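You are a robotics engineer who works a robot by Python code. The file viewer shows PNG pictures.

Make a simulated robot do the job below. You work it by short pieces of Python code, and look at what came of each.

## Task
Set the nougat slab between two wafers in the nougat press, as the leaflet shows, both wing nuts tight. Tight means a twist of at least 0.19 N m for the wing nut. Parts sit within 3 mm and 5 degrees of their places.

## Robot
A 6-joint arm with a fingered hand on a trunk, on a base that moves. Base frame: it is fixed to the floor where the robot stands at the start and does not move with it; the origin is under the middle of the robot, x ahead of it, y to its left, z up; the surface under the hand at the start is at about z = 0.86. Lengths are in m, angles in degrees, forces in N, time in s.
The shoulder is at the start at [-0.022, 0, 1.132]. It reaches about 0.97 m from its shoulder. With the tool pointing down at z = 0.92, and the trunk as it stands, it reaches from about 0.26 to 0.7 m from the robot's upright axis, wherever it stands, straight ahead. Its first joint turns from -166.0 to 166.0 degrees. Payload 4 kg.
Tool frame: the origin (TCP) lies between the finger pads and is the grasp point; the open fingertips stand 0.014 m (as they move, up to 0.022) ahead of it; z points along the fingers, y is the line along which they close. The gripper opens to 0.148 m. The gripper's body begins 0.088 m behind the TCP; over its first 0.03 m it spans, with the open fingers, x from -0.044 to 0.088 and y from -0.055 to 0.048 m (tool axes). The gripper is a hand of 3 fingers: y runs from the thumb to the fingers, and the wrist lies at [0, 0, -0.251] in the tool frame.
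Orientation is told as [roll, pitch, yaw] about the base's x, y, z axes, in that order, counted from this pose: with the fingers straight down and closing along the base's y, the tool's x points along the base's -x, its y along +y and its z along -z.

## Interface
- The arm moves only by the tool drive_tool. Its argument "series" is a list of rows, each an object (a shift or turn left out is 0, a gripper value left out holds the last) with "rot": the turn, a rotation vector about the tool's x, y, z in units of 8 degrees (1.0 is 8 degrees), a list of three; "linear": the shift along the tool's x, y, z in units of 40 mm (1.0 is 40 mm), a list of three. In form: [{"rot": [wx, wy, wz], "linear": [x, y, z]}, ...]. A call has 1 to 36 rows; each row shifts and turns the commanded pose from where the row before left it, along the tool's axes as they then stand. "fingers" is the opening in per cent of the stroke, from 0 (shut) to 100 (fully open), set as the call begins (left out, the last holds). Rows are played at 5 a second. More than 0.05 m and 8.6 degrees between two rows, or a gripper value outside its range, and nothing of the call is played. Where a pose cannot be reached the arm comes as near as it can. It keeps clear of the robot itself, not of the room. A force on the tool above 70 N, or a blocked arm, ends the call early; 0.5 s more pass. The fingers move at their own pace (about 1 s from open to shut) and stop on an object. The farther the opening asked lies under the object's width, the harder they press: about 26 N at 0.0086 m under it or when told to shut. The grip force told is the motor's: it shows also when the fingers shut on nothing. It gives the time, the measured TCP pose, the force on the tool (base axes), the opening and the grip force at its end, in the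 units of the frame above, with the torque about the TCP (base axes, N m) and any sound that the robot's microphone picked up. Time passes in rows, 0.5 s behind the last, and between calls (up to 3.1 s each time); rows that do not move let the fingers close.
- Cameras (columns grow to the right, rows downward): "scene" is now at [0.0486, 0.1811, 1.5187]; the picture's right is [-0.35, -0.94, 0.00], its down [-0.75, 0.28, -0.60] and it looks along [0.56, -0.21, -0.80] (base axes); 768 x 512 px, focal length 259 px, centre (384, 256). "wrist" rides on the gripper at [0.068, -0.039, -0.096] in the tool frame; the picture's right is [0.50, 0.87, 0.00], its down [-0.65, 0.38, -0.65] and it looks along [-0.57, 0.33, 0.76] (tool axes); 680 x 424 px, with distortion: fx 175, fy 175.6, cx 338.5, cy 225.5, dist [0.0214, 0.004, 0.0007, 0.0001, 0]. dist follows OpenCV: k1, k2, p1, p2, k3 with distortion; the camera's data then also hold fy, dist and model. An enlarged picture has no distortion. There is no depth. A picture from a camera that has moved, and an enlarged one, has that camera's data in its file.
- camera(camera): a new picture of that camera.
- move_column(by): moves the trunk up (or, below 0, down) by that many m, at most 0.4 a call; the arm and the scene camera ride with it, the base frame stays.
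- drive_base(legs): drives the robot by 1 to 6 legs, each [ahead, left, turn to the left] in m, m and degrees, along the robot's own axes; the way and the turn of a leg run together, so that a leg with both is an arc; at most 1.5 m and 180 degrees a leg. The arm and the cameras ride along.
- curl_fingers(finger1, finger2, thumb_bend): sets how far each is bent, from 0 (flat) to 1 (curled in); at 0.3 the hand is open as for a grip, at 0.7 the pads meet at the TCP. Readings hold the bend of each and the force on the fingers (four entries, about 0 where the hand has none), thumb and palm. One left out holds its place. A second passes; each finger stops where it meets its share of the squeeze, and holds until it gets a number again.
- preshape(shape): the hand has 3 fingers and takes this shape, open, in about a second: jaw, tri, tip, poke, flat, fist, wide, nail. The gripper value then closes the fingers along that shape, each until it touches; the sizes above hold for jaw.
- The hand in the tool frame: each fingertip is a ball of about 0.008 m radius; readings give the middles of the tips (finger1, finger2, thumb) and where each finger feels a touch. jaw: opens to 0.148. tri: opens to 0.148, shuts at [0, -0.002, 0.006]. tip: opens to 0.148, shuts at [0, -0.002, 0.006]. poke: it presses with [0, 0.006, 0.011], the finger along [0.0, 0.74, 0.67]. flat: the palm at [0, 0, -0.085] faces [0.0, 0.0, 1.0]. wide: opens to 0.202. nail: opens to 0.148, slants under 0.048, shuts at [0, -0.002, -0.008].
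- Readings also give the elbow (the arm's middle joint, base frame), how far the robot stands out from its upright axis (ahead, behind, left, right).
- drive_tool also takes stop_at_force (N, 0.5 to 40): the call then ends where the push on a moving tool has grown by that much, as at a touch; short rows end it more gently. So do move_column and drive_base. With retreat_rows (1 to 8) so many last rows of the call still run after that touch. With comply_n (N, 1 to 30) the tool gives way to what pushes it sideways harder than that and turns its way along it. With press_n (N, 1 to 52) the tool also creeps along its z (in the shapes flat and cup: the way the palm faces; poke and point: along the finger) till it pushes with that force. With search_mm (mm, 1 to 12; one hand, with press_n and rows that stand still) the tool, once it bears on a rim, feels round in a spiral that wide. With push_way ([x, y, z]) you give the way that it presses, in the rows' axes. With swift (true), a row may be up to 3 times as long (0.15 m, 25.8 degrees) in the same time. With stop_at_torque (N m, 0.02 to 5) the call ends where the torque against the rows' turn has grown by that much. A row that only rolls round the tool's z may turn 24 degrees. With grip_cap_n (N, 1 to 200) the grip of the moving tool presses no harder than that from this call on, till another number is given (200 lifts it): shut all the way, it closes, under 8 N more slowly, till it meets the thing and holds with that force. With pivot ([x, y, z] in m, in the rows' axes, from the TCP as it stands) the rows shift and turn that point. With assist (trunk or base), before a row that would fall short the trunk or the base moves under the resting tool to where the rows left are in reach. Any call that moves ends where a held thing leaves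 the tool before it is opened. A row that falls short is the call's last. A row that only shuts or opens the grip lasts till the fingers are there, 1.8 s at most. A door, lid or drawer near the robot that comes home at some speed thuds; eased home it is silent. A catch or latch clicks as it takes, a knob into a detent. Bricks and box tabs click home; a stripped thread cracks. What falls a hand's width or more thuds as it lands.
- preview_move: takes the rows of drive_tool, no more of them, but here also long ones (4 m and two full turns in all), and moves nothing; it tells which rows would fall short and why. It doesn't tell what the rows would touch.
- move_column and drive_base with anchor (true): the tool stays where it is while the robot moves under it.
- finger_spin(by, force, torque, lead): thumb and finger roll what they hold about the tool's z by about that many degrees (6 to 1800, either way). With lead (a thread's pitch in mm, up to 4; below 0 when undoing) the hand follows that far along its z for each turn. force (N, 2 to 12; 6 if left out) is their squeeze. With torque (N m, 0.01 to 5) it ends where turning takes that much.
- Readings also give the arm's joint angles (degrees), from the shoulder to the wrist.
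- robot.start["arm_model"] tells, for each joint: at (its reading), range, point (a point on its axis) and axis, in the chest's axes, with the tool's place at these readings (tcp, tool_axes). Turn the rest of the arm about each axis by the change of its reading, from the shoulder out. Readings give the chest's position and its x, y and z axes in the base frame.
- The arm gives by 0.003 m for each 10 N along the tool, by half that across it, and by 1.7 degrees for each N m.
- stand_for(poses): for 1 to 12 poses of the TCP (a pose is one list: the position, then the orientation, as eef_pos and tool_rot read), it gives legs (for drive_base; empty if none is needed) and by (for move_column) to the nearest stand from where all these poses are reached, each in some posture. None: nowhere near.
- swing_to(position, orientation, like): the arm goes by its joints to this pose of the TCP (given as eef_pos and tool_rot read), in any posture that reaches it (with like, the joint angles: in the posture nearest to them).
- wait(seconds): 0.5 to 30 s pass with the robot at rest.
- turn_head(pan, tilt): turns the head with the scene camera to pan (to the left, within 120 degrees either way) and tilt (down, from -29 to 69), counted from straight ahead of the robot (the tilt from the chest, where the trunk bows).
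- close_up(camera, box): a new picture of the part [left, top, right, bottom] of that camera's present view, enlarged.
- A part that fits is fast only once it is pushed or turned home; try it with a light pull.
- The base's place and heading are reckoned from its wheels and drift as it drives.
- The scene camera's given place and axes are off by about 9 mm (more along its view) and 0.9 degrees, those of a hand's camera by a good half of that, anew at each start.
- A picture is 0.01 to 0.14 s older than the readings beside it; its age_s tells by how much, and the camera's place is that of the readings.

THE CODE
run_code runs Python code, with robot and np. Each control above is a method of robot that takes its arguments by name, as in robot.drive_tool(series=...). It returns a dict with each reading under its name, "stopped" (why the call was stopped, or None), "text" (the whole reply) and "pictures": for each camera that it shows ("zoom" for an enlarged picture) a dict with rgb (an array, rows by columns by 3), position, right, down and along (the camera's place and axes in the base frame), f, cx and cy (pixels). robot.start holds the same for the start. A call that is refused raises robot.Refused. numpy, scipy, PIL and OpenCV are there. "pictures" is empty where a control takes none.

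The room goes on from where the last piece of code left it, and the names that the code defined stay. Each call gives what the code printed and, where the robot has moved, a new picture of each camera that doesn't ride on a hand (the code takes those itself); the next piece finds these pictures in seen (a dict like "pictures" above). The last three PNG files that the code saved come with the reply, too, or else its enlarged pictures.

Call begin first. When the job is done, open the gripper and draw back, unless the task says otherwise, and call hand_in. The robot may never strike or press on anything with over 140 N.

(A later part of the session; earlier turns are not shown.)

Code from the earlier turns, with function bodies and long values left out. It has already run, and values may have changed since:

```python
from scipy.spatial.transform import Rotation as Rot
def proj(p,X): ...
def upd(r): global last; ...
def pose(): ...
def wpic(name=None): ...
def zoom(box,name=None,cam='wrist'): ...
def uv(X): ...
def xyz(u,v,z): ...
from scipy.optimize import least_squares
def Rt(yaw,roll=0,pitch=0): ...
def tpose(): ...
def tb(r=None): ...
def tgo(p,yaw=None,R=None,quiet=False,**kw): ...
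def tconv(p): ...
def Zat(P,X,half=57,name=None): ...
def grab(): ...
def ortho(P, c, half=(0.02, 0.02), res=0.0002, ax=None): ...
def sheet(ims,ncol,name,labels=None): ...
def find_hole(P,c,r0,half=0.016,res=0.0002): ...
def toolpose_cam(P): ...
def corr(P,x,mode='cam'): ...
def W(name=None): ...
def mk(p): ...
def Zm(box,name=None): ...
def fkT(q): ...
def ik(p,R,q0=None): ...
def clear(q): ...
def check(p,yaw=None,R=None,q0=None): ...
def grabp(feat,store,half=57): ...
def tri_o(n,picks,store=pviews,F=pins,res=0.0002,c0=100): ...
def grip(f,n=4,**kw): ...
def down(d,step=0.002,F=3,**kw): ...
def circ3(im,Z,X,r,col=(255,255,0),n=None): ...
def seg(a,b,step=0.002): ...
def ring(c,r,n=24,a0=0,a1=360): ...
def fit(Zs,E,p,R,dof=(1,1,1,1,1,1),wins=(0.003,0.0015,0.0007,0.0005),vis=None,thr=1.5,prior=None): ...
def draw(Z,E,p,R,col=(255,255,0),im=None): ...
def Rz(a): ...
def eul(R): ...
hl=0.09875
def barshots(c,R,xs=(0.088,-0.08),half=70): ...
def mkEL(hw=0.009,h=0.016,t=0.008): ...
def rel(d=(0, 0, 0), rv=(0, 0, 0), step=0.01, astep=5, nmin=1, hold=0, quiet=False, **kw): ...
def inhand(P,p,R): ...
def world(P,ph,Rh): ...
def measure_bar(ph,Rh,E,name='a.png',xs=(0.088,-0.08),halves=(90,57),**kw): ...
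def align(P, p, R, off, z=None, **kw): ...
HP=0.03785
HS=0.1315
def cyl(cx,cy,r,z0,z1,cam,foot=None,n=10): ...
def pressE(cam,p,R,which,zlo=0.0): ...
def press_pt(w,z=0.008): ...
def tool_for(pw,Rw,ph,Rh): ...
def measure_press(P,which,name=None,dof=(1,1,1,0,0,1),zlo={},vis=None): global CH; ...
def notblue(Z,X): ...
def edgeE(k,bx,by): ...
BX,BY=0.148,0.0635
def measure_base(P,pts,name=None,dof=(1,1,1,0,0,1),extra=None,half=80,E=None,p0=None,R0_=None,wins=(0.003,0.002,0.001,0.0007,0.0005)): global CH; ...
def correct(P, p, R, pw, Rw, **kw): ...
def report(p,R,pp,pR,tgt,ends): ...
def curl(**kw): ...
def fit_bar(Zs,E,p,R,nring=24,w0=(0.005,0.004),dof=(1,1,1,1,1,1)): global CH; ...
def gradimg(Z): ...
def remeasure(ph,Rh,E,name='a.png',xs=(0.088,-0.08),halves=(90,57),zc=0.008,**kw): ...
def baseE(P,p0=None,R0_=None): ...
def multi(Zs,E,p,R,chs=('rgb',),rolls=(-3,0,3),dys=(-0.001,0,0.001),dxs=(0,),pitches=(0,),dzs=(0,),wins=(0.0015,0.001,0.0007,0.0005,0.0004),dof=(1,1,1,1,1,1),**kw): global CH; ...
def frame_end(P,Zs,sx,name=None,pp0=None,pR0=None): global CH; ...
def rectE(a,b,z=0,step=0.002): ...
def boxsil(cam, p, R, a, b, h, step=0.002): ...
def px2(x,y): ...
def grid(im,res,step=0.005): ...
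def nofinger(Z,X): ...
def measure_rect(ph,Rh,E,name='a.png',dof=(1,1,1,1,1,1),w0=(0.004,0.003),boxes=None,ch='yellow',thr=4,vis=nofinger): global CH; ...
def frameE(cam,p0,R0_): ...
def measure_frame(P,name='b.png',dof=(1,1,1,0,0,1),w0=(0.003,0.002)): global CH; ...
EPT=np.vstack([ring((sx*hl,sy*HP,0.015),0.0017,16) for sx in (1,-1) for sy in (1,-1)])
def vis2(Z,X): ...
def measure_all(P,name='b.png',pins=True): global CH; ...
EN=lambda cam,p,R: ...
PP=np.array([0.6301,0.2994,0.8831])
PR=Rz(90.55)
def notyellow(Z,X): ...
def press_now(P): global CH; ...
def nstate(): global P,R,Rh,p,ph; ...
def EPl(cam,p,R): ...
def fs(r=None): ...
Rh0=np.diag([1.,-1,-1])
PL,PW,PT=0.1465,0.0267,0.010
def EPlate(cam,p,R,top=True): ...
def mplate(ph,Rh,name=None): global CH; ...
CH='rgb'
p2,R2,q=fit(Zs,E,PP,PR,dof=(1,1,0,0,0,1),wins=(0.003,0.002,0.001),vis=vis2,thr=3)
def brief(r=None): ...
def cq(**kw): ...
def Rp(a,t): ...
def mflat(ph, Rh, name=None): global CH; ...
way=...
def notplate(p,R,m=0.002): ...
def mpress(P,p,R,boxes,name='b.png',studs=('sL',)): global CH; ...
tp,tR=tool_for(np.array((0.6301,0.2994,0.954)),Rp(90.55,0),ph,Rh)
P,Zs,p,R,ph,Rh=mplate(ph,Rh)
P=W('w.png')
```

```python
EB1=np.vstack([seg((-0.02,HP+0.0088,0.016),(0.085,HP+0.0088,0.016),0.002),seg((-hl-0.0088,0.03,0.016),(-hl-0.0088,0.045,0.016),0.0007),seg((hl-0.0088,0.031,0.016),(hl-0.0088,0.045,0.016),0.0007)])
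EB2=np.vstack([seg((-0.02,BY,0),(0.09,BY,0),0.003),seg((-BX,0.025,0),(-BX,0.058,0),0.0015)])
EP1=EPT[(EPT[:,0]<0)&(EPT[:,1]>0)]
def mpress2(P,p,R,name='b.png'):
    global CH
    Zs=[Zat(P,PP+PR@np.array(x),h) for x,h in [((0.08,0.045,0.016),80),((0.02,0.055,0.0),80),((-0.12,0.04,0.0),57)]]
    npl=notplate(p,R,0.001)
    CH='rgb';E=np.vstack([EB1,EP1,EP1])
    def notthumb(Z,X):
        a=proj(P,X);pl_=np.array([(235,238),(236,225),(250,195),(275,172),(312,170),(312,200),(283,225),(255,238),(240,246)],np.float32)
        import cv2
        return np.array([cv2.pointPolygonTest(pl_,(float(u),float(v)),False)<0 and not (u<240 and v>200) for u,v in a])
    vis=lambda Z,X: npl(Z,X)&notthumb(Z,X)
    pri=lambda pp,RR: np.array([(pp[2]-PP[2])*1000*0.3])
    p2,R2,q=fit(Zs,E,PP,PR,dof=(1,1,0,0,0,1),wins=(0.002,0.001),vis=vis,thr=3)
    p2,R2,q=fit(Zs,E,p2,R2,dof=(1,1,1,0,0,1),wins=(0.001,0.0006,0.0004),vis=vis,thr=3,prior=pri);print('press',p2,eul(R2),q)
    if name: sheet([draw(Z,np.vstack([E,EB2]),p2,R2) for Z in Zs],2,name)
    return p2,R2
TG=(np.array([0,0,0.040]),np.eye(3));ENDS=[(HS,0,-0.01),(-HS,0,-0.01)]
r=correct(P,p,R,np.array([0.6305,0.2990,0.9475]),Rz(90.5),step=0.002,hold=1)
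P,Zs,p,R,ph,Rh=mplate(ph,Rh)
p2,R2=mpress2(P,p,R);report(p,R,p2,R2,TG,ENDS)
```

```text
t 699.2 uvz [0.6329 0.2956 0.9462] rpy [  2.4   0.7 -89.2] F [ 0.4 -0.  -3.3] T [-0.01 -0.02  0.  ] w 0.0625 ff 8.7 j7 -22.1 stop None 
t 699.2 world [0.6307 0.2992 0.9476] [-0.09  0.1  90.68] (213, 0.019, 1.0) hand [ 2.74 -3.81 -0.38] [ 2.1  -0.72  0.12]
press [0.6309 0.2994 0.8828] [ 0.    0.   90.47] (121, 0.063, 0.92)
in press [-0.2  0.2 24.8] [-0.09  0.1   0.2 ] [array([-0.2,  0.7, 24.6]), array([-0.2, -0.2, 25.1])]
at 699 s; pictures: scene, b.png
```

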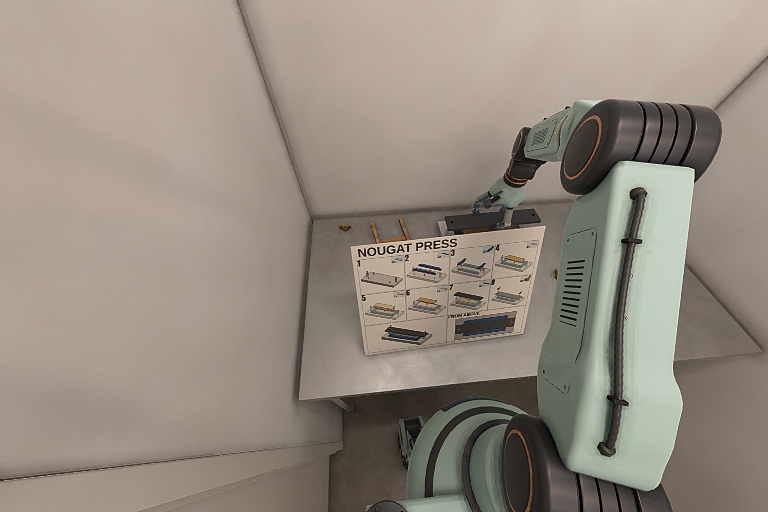

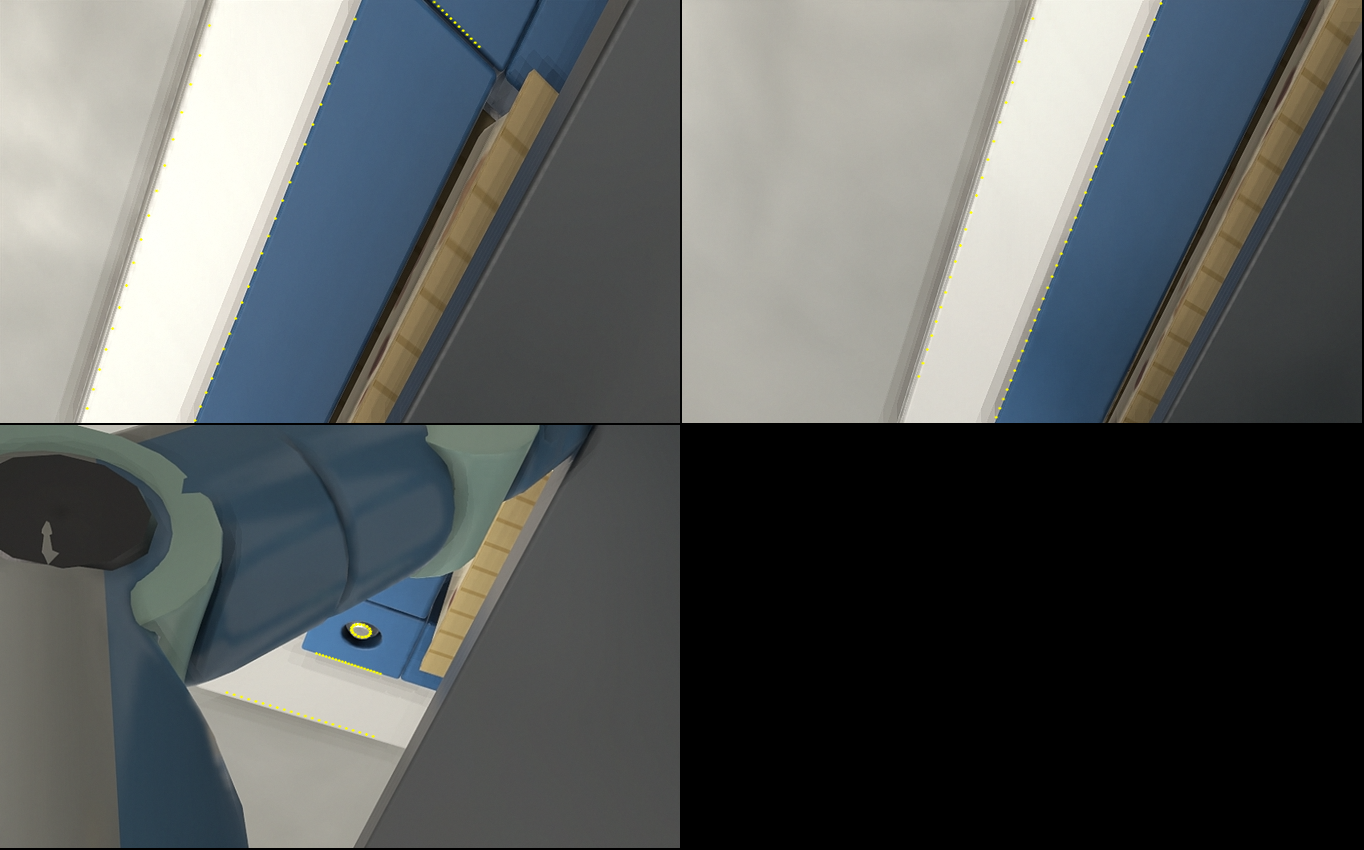

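```python
r=rel((0,0,-0.010),(0,0,-0.1),step=0.0015,stop_at_force=2.5);brief()
P,Zs,p,R,ph,Rh=mplate(ph,Rh,'a.png')
p2,R2=mpress2(P,p,R,None);report(p,R,p2,R2,TG,ENDS)
```

```text
t 701.0 uvz [0.6333 0.298  0.9373] rpy [  2.4   0.7 -89.2] F [ 0.1  0.6 -3.4] T [ 0.04 -0.03  0.01] w 0.0625 ff 8.8 j7 -22.0 stop None 
701.0 bend [0.47, 0.47, 0.55] ff [4.6, 4.5, 0.0, 0.0, 8.9, 0.0] F [0.3, 0.5, -3.4] tips [[42.4, 29.1, 6.1], [-41.8, 28.7, 6.3], [0.1, -36.1, 5.4]] thumb touch [-0.0005, -0.0303, 0.0056]
t 701.0 world [0.6294 0.2996 0.9384] [-0.3  -0.   90.66] (214, 0.017, 1.0) hand [ 2.72 -3.84 -0.38] [ 2.08 -0.71  0.11]
press [0.6299 0.2985 0.8833] [ 0.    0.   90.47] (117, 0.063, 0.91)
in press [ 1.1  0.4 15.1] [-0.3  -0.    0.19] [array([ 1.1,  0.8, 15.1]), array([ 1.1, -0.1, 15.1])]
at 701 s; pictures: scene, a.png
```

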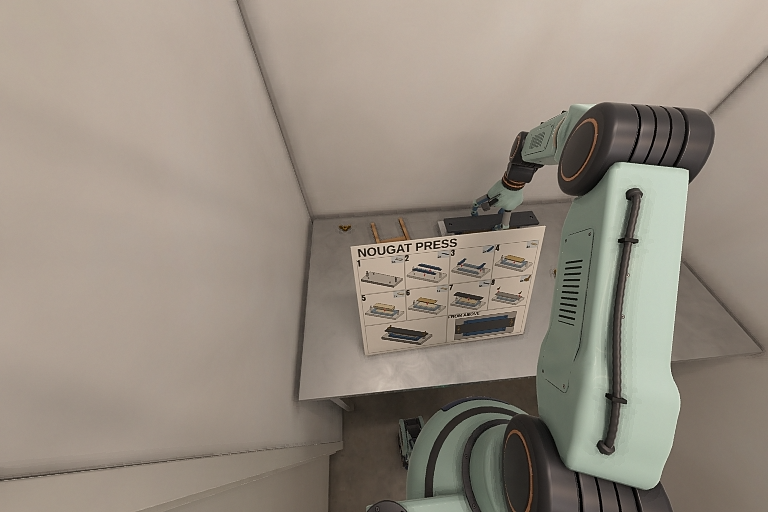

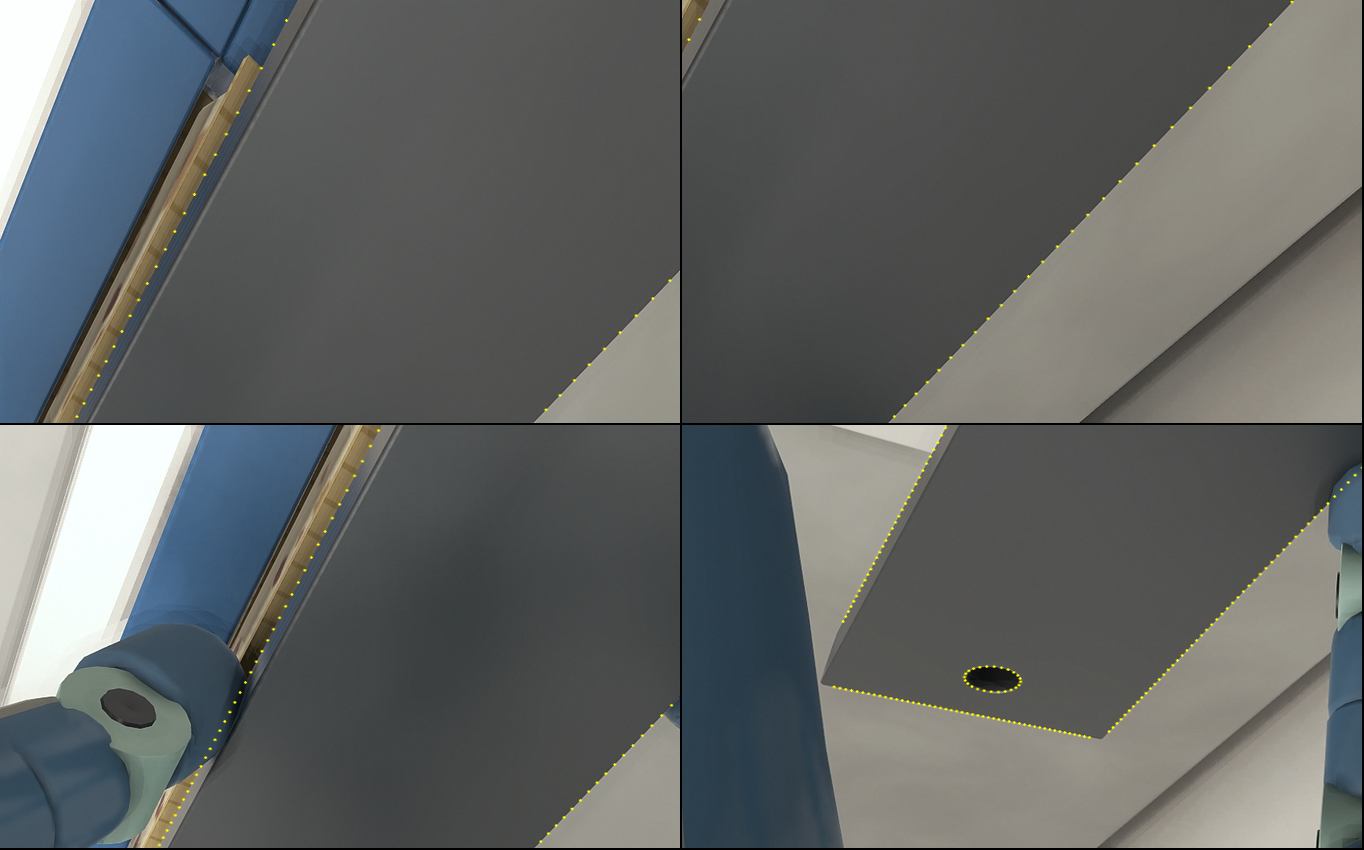

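```python
r=rel((0.0002,-0.0008,-0.0095),step=0.0015,stop_at_force=2.5);brief();fs()
P,Zs,p,R,ph,Rh=mplate(ph,Rh,'a.png')
p2,R2=mpress2(P,p,R,None);report(p,R,p2,R2,TG,ENDS)
```

```text
t 702.6 uvz [0.6318 0.2979 0.9281] rpy [  2.3   0.7 -89.2] F [ 0.3 -1.  -4.2] T [ 0.02  0.03 -0.02] w 0.0625 ff 8.4 j7 -22.1 stop None 
702.6 bend [0.47, 0.47, 0.55] ff [4.4, 4.6, 0.0, 0.0, 8.9, 0.0] F [-0.2, -1.0, -4.2] tips [[42.4, 29.1, 6.1], [-41.8, 28.7, 6.3], [0.1, -36.1, 5.4]] thumb touch [0.0001, -0.0307, 0.0054]
F [-0.2, -1.0, -4.2] fing [4.4, 4.6, 0.0, 0.0, 8.9, 0.0] [[0.0417, 0.0228, 0.0059], [-0.0429, 0.0228, 0.0064], [0.0001, -0.0307, 0.0054]] [[0.0424, 0.0291, 0.0061], [-0.0418, 0.0287, 0.0063], [0.0001, -0.0361, 0.0054]]
t 702.6 world [0.6289 0.2995 0.9274] [-0.42 -0.56 91.05] (239, 0.034, 0.89) hand [ 1.88 -4.63 -1.42] [ 1.89 -0.15 -0.27]
press [0.63   0.2992 0.8829] [ 0.    0.   90.61] (82, 0.031, 0.95)
in press [0.3 1.1 4.5] [-0.42 -0.56  0.44] [array([0.4, 2.1, 5.8]), array([0.4, 0.1, 3.3])]
at 703 s; pictures: scene, a.png
```

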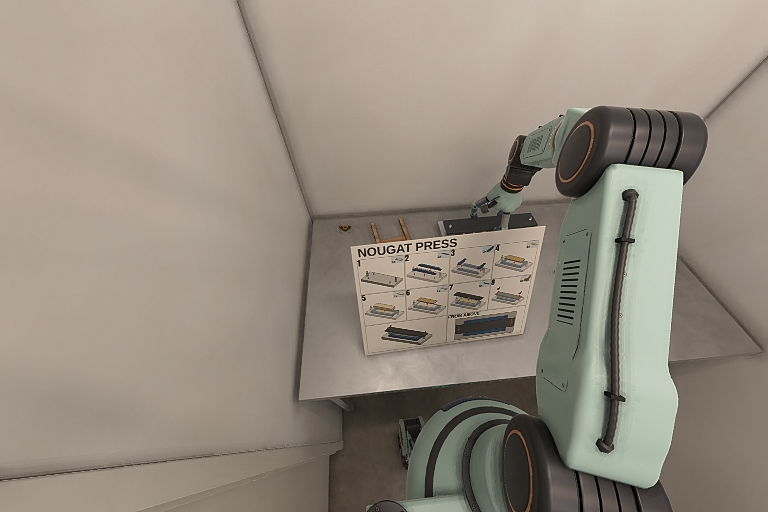

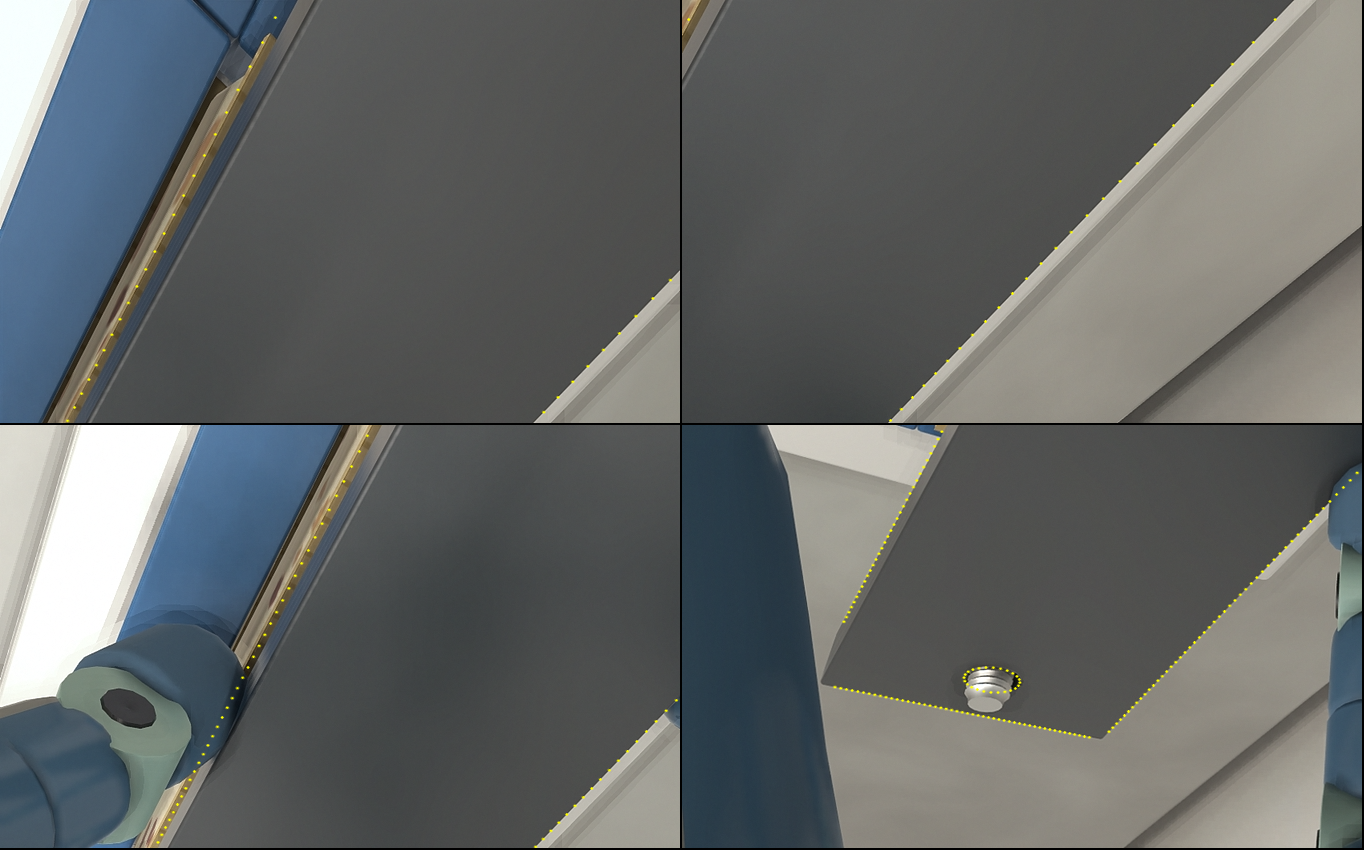

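```python
ph=np.array([0.00272,-0.00384,-0.00038]);Rh=Rot.from_euler('xyz',[2.08,-0.71,0.11],degrees=True).as_matrix()@Rh0
r=rel((0.0004,-0.0003,-0.0015),step=0.001,stop_at_force=2.0);brief()
r=cq(thumb_bend=0.52,finger1=0.455,finger2=0.455);print(r['text'][-200:])
r=cq(thumb_bend=0.47,finger1=0.43,finger2=0.43);print(r['text'][-200:])
r=rel((0,0,0.03),step=0.006);brief()
P=W('w.png')
```

```text
t 703.4 uvz [0.6347 0.2961 0.9271] rpy [  2.4   0.7 -89.2] F [ 0.7 -0.1 -4.2] T [-0.01 -0.03 -0.02] w 0.0625 ff 8.7 j7 -22.2 stop None 
703.4 bend [0.47, 0.47, 0.55] ff [4.5, 4.5, 0.1, 0.0, 8.8, 0.0] F [0.6, -0.4, -4.2] tips [[42.4, 29.1, 6.1], [-41.8, 28.7, 6.3], [0.1, -36.1, 5.4]] thumb touch [0.0002, -0.031, 0.0057]
704.7 bend [0.45, 0.45, 0.52] ff [1.9, 1.4, 0.0, 0.1, 0.0, 0.0] F [3.6, -2.6, 0.3] tips [[47.0, 27.3, 5.8], [-47.1, 26.4, 6.1], [0.7, -42.2, 6.1]] thumb touch None
]
stands out: [0.637, 0.26, 0.341, 0.264]
chest position: [0.2279, 0.4397, 1.1683]
chest axes: [[0.8899, -0.45, -0.0746], [0.4512, 0.8924, 0.0], [0.0666, -0.0337, 0.9972]]
head pan, tilt: [-5.1, 55.1]
705.6 bend [0.42, 0.42, 0.44] ff [0.0, 0.1, 0.0, 0.0, 0.1, 0.1] F [1.0, -0.2, 0.7] tips [[52.2, 29.8, 5.9], [-52.0, 29.0, 5.8], [-0.7, -49.4, 5.7]] thumb touch None
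]
stands out: [0.637, 0.26, 0.341, 0.265]
chest position: [0.2276, 0.4399, 1.1683]
chest axes: [[0.8899, -0.45, -0.0744], [0.4513, 0.8924, 0.0], [0.0664, -0.0336, 0.9972]]
head pan, tilt: [-5.1, 55.1]
t 707.3 uvz [0.6332 0.2964 0.9562] rpy [  2.4   0.7 -89.2] F [0.6 0.1 0.2] T [ 0.01  0.02 -0.02] w 0.079 ff 0.0 j7 -22.0 stop None 
707.3 bend [0.43, 0.43, 0.47] ff [0.0, 0.1, 0.0, 0.0, 0.0, 0.0] F [0.6, -0.2, 0.2] tips [[49.6, 28.9, 6.0], [-49.7, 29.1, 6.0], [-0.7, -49.4, 5.7]] thumb touch None
at 707 s; pictures: scene, w.png
```

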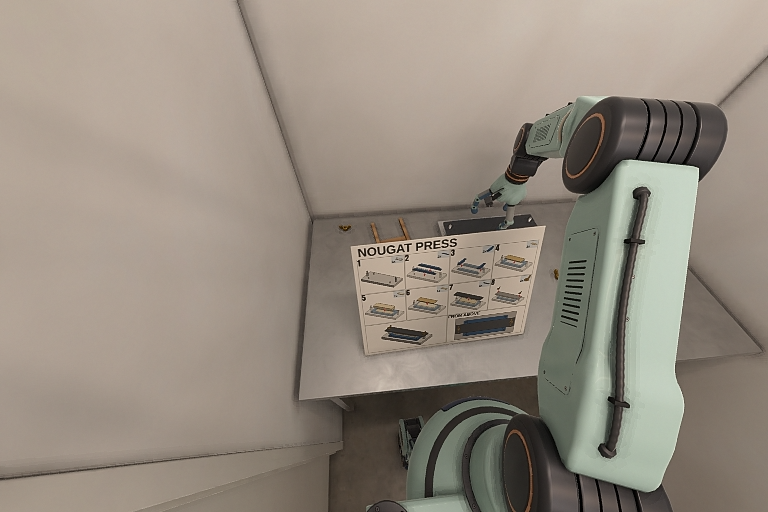

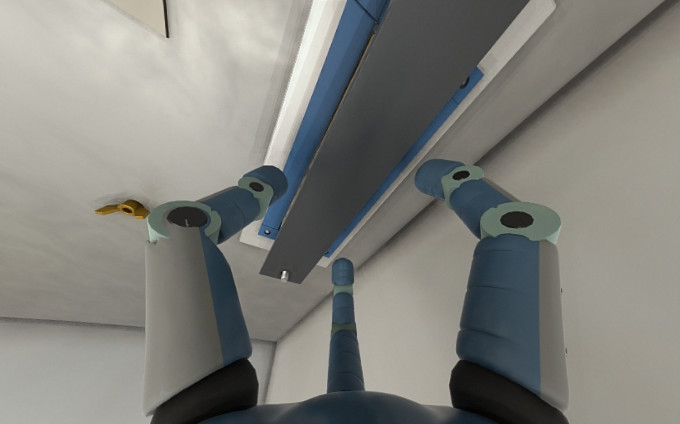

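```python
grip(70,n=2)
r=tgo((0.56,0.29,0.975),yaw=-90,step=0.015)
P=W('w.png')
p=PP+PR@[0,0,0.04];R=PR.copy()
Zs=[Zat(P,PP+PR@np.array(x),h) for x,h in [((0.12,0,0.035),90),((0.05,0.02,0.03),70),((-0.11,0.0,0.035),57),((-0.04,0.02,0.03),57)]]
p2,R2,p3=mpress(P,p,R,[((0.1315,0.03,0.0),90),((0.06,0.05,0.0),70),((0.11,-0.05,0),70),((-0.11,0.03,0.0),57)],None,studs=())
CH='rgb';ET=np.vstack([seg((-PL,-PW,0),(PL,-PW,0)),seg((-PL,PW,0),(PL,PW,0)),seg((PL,-PW,0),(PL,PW,0),0.001),seg((-PL,-PW,0),(-PL,PW,0),0.001)])
p,R,q=fit(Zs,ET,p,R,dof=(1,1,1,0,1,1),wins=(0.002,0.001,0.0006),vis=notblue,thr=3);print(p,eul(R),q);report(p,R,p2,R2,TG,ENDS)
sheet([draw(Z,ET,p,R) for Z in Zs],2,'a.png')
```

```text
t 709.4 uvz [0.5599 0.2907 0.9755] rpy [  0.    0.  -90.2] F [0.1 0.5 0.8] T [-0.02 -0.01  0.  ] w 0.102 ff 0.1 j7 -22.9 stop None 
Traceback (most recent call last):
  File "code156", line 6, in <module>
    p2,R2,p3=mpress(P,p,R,[((0.1315,0.03,0.0),90),((0.06,0.05,0.0),70),((0.11,-0.05,0),70),((-0.11,0.03,0.0),57)],None,studs=())
             ~~~~~~^^^^^^^^^^^^^^^^^^^^^^^^^^^^^^^^^^^^^^^^^^^^^^^^^^^^^^^^^^^^^^^^^^^^^^^^^^^^^^^^^^^^^^^^^^^^^^^^^^^^^^^^^^^^^
  File "code151", line 14, in mpress
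    p2,R2,q=fit(Zs,E,PP,PR,dof=(1,1,0,0,0,1),wins=(0.003,0.002,0.001,0.0006),vis=vis,thr=3);print('press',p2,eul(R2),q)
            ~~~^^^^^^^^^^^^^^^^^^^^^^^^^^^^^^^^^^^^^^^^^^^^^^^^^^^^^^^^^^^^^^^^^^^^^^^^^^^^
  File "code27", line 39, in fit
    s=least_squares(f,np.zeros(dof.sum()),loss='cauchy',f_scale=max(0.15,w*150));p,R=un(s.x)
  File "code27", line 38, in f
    return np.concatenate(out)
           ~~~~~~~~~~~~~~^^^^^
ValueError: need at least one array to concatenate
at 709 s; pictures: scene, w.png
```

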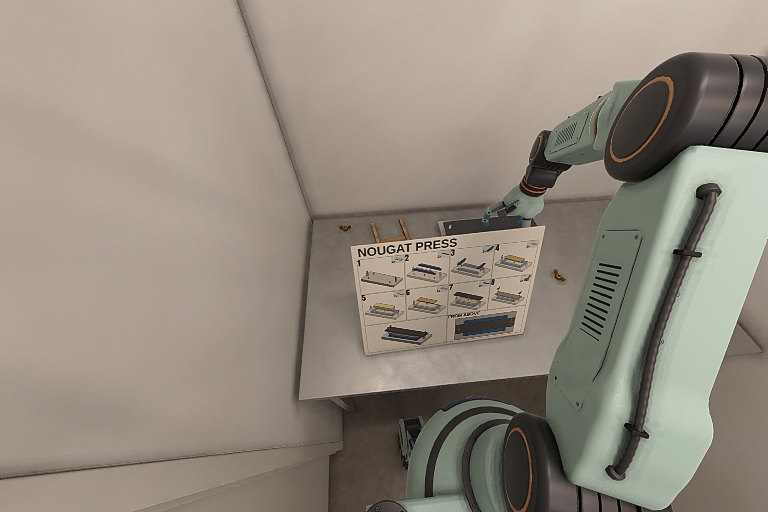

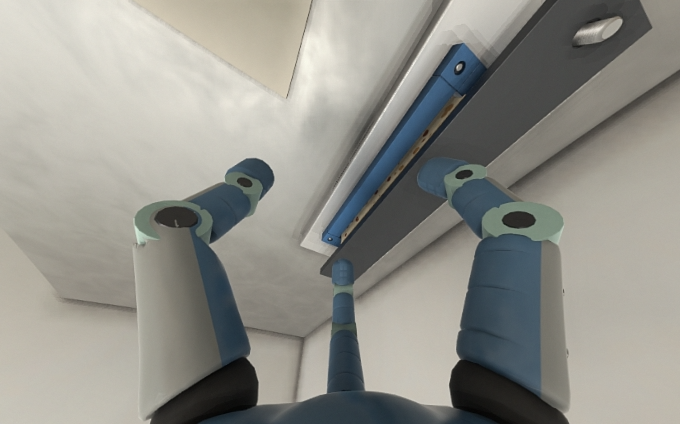

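```python
CH='rgb';ET=np.vstack([seg((-PL,-PW,0),(PL,-PW,0)),seg((-PL,PW,0),(PL,PW,0)),seg((PL,-PW,0),(PL,PW,0),0.001),seg((-PL,-PW,0),(-PL,PW,0),0.001)])
p,R,q=fit(Zs,ET,p,R,dof=(1,1,1,0,1,1),wins=(0.002,0.001,0.0006),vis=notblue,thr=3);print(p,eul(R),q);report(p,R,PP,PR,TG,ENDS)
sheet([draw(Z,np.vstack([ET,ring((HS,0,0.010),0.0032),ring((-HS,0,0.010),0.0032)]),p,R) for Z in Zs],2,'a.png')
```

```text
[0.6277 0.2988 0.9237] [ 0.25 -0.   90.57] (231, 0.037, 1.0)
in press [-0.6  2.4  0.6] [ 0.25 -0.    0.02] [array([-0.6,  2.5,  0.6]), array([-0.6,  2.4,  0.6])]
at 709 s; pictures: a.png
```

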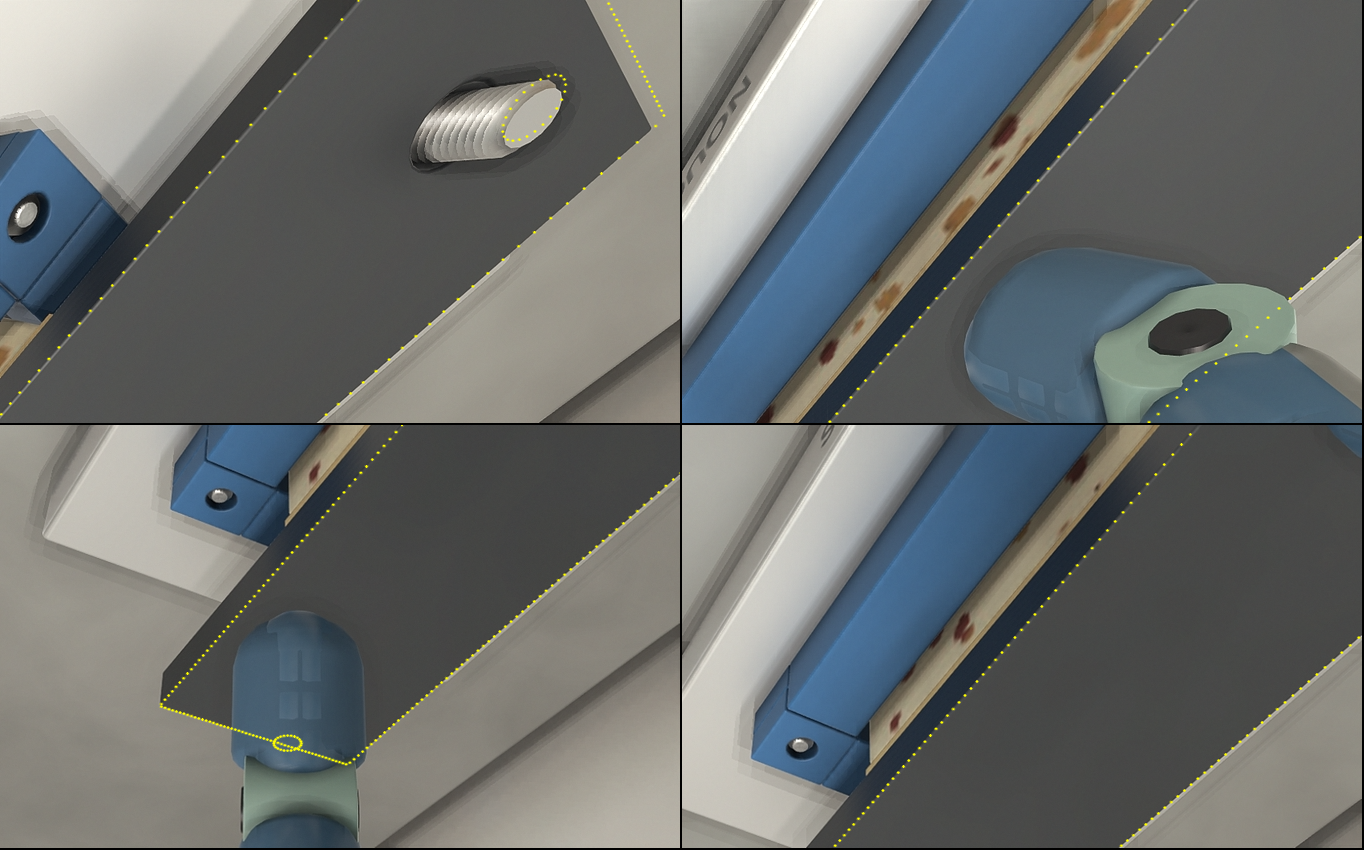

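```python
r=tgo((0.56,0.17,0.975),yaw=-90,step=0.02)
N1=np.array([0.448,0.131,0.868]);V1=[]
for pt,yaw in [((0.50,0.11,0.93),-90),((0.46,0.115,0.905),-90),((0.47,0.085,0.905),-90),((0.45,0.115,0.905),-130)]:
    q=check(pt,yaw)
    r=tgo(pt,yaw=yaw,step=0.015,astep=8)
    P=W();V1.append(Zat(P,N1,57))
sheet([Z['rgb'] for Z in V1],2,'a.png')
P=W('w.png')
```

```text
t 711.2 uvz [0.5621 0.1696 0.9744] rpy [ -0.3   0.1 -90.1] F [-0.2  0.4 -0.2] T [-0.03 -0.01 -0.04] w 0.102 ff 0.1 j7 -33.6 stop None 
(0.5, 0.11, 0.93) -90 q [ 39.  47.   0.  81.   4.  49. -42.] err 0.0 {'upper': 0.201, 'fore': 0.117, 'wrist': 0.152, 'cam': 0.107, 'fing': 0.16}
t 713.0 uvz [0.4985 0.1093 0.9302] rpy [  0.4   0.  -90. ] F [-0.4  0.5 -0.5] T [ 0.01 -0.04  0.  ] w 0.102 ff 0.0 j7 -42.9 stop None 
(0.46, 0.115, 0.905) -90 q [ 41.  45.  -0.  90.   4.  42. -45.] err 0.0 {'upper': 0.213, 'fore': 0.111, 'wrist': 0.139, 'cam': 0.092, 'fing': 0.144}
t 714.2 uvz [0.4609 0.1144 0.9049] rpy [  0.   0. -90.] F [0.2 0.1 0. ] T [ 0.01  0.   -0.03] w 0.102 ff 0.0 j7 -45.3 stop None 
(0.47, 0.085, 0.905) -90 q [ 43.  49.   0.  82.   4.  46. -46.] err 0.0 {'upper': 0.199, 'fore': 0.126, 'wrist': 0.17, 'cam': 0.124, 'fing': 0.175}
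t 715.2 uvz [0.4694 0.0861 0.905 ] rpy [ -0.1   0.1 -90. ] F [ 0.6 -0.6 -0.2] T [-0.01  0.02  0.  ] w 0.102 ff 0.0 j7 -46.3 stop None 
(0.45, 0.115, 0.905) -130 q [42. 44.  0. 91.  4. 41. -6.] err 0.0 {'upper': 0.218, 'fore': 0.113, 'wrist': 0.138, 'cam': 0.105, 'fing': 0.14}
t 716.8 uvz [0.4505 0.1149 0.9051] rpy [   0.1   -0.1 -130. ] F [ 0.   0.  -0.4] T [0.02 0.01 0.02] w 0.102 ff 0.1 j7 -5.9 stop None
at 717 s; pictures: scene, a.png, w.png
```

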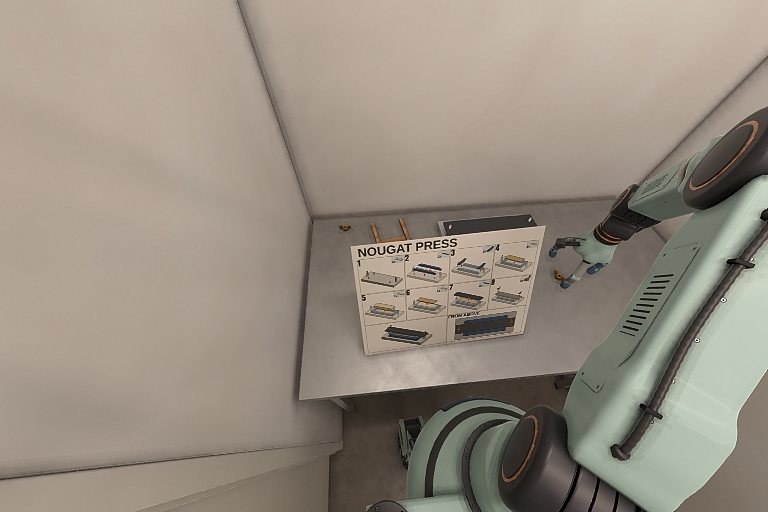

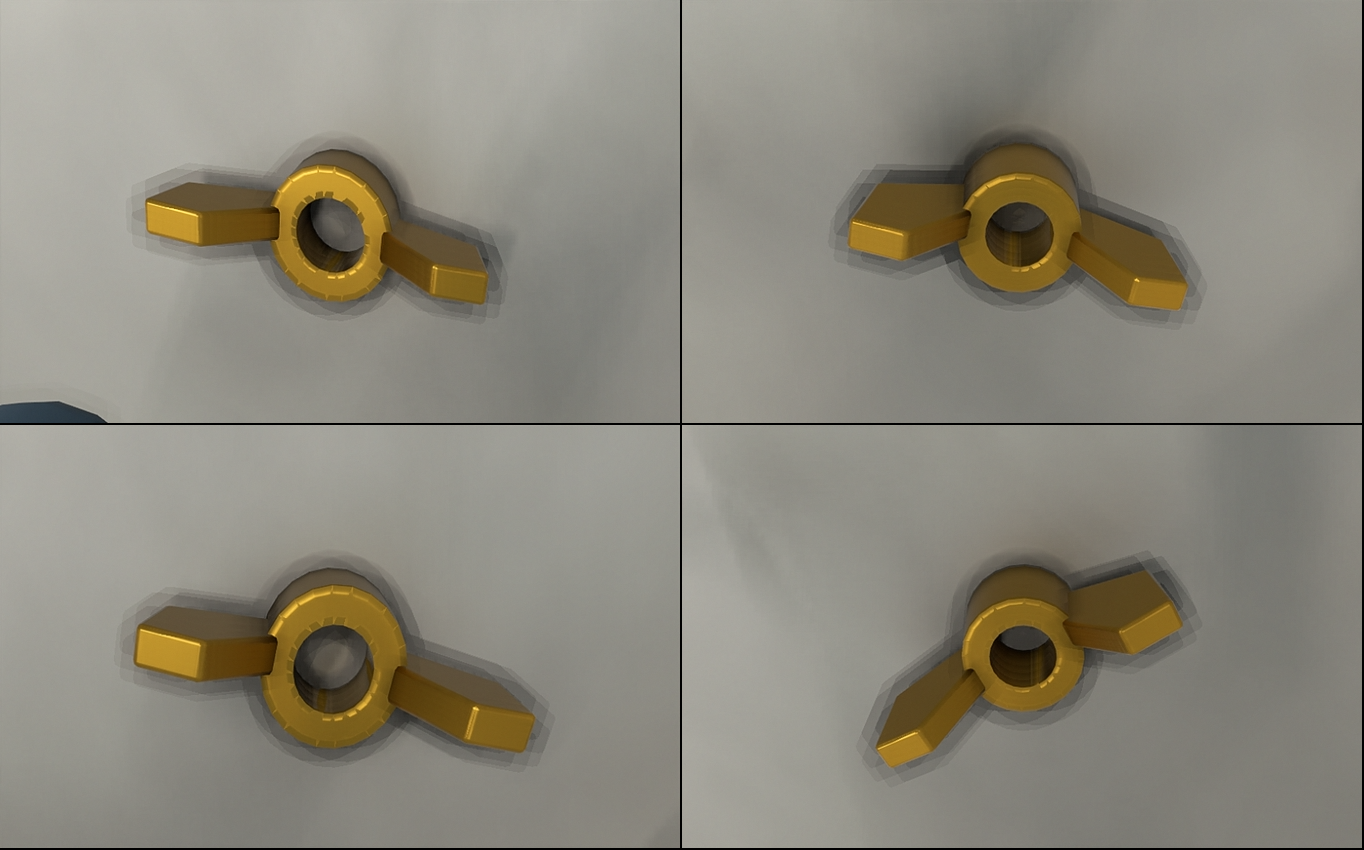

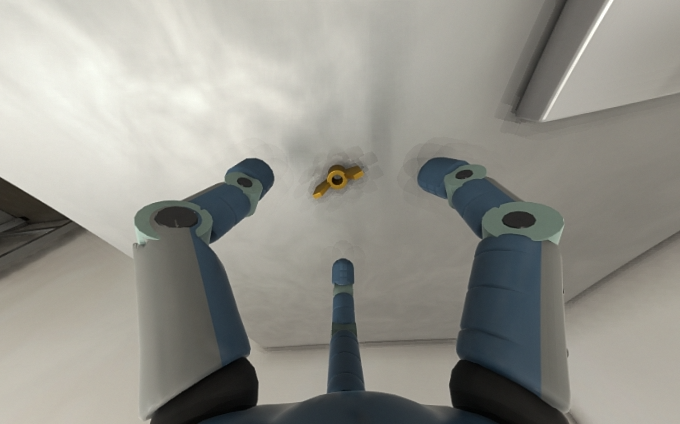

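```python
obs=[[(333,233),(146,200),(147,235),(201,245),(201,208),(433,260),(431,293),(485,303),(488,270),(189,183),(474,239)],
[(337,233),(170,217),(167,247),(223,260),(227,230),(452,275),(447,303),(498,310),(505,281),(197,183),(483,239)],
[(333,243),(139,200),(135,240),(200,255),(205,215),(472,279),(467,316),(527,327),(534,289),(168,182),(515,263)],
[(341,231),(195,323),(211,343),(252,324),(236,302),(437,204),(447,229),(500,199),(488,176),(215,276),(465,147)]]
def npts(x):
    hb,xo,zo,xi,zi,t,xl,zl=x
    return np.array([(0,0,hb),(-xo,t,zo),(-xo,-t,zo),(-xi,-t,zi),(-xi,t,zi),(xi,t,zi),(xi,-t,zi),(xo,-t,zo),(xo,t,zo),(-xl,t,zl),(xl,t,zl)])
def res(x):
    X=npts(x[:8]/1000)@Rz(x[10]).T+[x[8]/1000,x[9]/1000,0.860];out=[]
    for k,(Z,o) in enumerate(zip(V1,obs)):
        d=x[11+3*k:14+3*k];out.append((proj(Z,X+d/1000)-np.array(o)).ravel()/1.5);out.append(d/0.8)
    return np.concatenate(out)
s=least_squares(res,np.r_[8,21,18,14,18,2,20,8,448,131,10,np.zeros(12)]);print(s.x.round(2),np.abs(s.fun).mean())
NX=s.x[:8]/1000;p=np.array([s.x[8]/1000,s.x[9]/1000,0.860]);R=Rz(s.x[10])
def Enut(cam=None,rb=0.0078,rh=0.0043):
    X=npts(NX);E=[ring((0,0,NX[0]),rb,32),ring((0,0,NX[0]),rh,20),ring((0,0,0),rb,32)]
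    for a,b in [(1,2),(2,3),(3,4),(4,1),(5,6),(6,7),(7,8),(8,5),(1,9),(8,10)]: E.append(seg(X[a],X[b],0.0007))
    return np.vstack(E)
sheet([draw(Z,Enut(),p+s.x[11+3*k:14+3*k]/1000,R) for k,Z in enumerate(V1)],2,'a.png')
```

```text
[ 10.18  20.69  19.4   13.99  20.01   1.87  18.85   8.61 447.99 129.02  18.84  -0.11  -0.52  -0.24   0.     0.17   0.14   0.59  -0.42   0.56  -0.49
   0.77  -0.46] 0.8733613025381634
at 717 s; pictures: a.png
```

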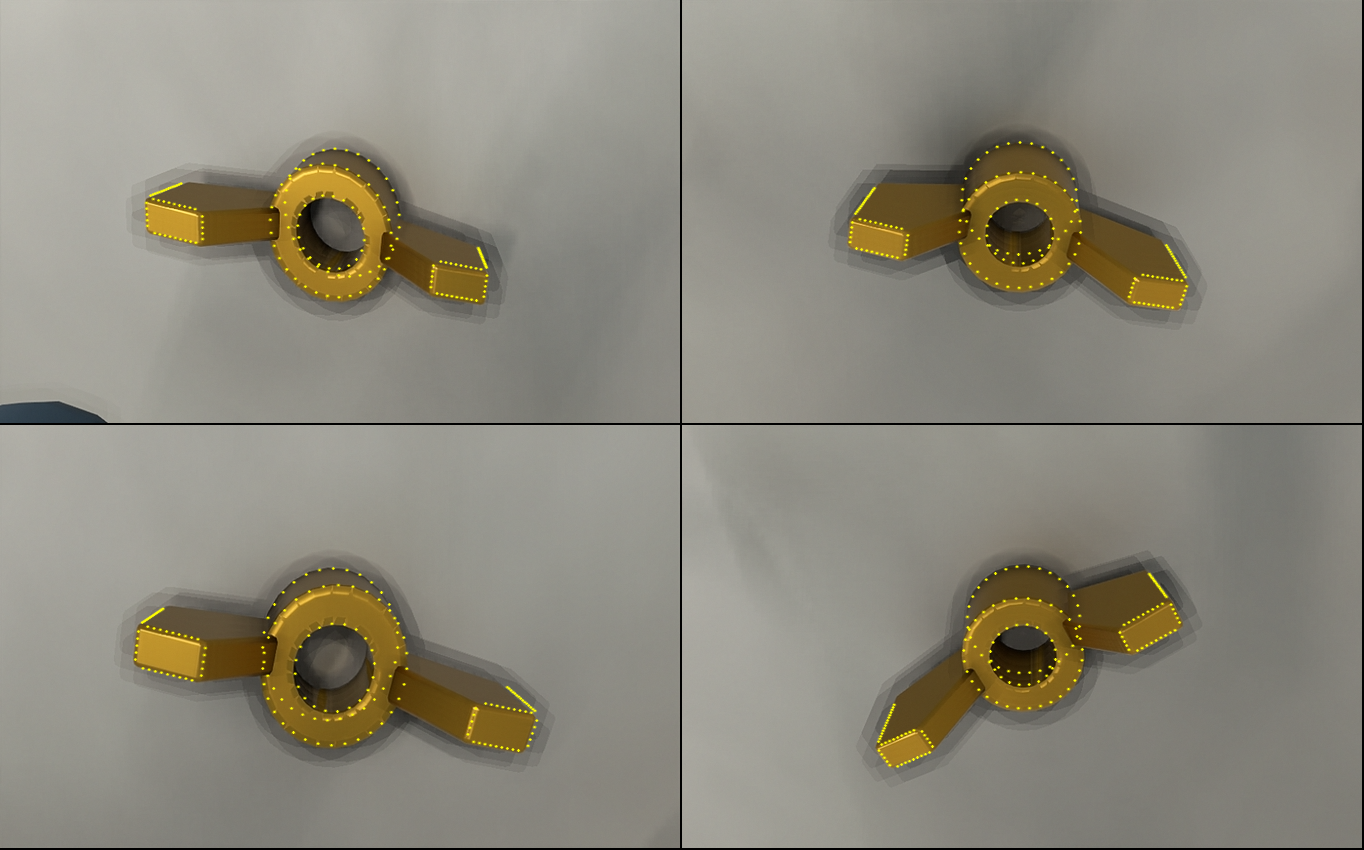

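```python
n1,Rn1=p.copy(),R.copy()
r=tgo((0.448,0.129,0.915),yaw=-161.2,step=0.015,astep=8)
ims=[]
r=grip(18,n=5,grip_cap_n=30);print(r['width'],r['fingertips']);P=W();ims.append(Zm([240,120,440,245])['rgb'])
r=upd(robot.preshape(shape='nail'));print(r['text'])
for f in (30,18,8):
    r=grip(f,n=5);print(f,r['width'],r['fingertips'],r['bend']);P=W();ims.append(Zm([240,120,440,245])['rgb'])
sheet(ims,2,'a.png')
P=W('w.png')
```

```text
t 718.1 uvz [0.4479 0.1309 0.9136] rpy [  -0.2    0.1 -161.2] F [ 0.6 -0.1  0.2] T [-0.02  0.04 -0.03] w 0.102 ff 0.0 j7 25.6 stop None 
0.0265 [[0.0182, 0.01, 0.0062], [-0.018, 0.0109, 0.006], [0.0, -0.0208, 0.0063]]
time_s: 721.1
eef_pos: [0.4597, -0.0787, 0.9135]
tool_rot: [-0.3, 0.1, 173.1]
ft_force: [-0.3, 0.2, 0.5]
torque: [0.01, -0.02, 0.01]
width: 0.1389
finger_force: 0.1
shape: nail
bend: [0.31, 0.31, 0.32]
finger forces: [0.0, 0.0, 0.1, 0.0, 0.0, 0.0]
fingertips: [[0.0704, 0.0404, 0.0058], [-0.0701, 0.0398, 0.0062], [-0.0006, -0.0808, 0.0055]]
joint angles: [41.2, 42.2, 0.0, 93.9, 4.7, 40.9, 25.4]
elbow: [0.3744, 0.159, 1.3989]
trunk travel left (down, up): [-0.313, 0.004]
robot x, y, heading: [0.2572, 0.4234, -26.7]
stands out: [0.494, 0.26, 0.341, 0.433]
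chest position: [0.2275, 0.4399, 1.1683]
chest axes: [[0.8899, -0.45, -0.0743], [0.4513, 0.8924, 0.0], [0.0663, -0.0335, 0.9972]]
head pan, tilt: [-5.1, 55.1]
30 0.0423 [[0.0261, 0.015, -0.0082], [-0.025, 0.0142, -0.0083], [-0.0002, -0.0298, -0.0079]] [0.62, 0.62, 0.51]
18 0.0267 [[0.0178, 0.0106, -0.0085], [-0.0191, 0.011, -0.0091], [0.0007, -0.0212, -0.0075]] [0.69, 0.68, 0.56]
8 0.0116 [[0.0122, 0.0072, -0.0092], [-0.0122, 0.0055, -0.0081], [-0.0004, -0.0147, -0.0075]] [0.72, 0.72, 0.6]
at 728 s; pictures: scene, a.png, w.png
```

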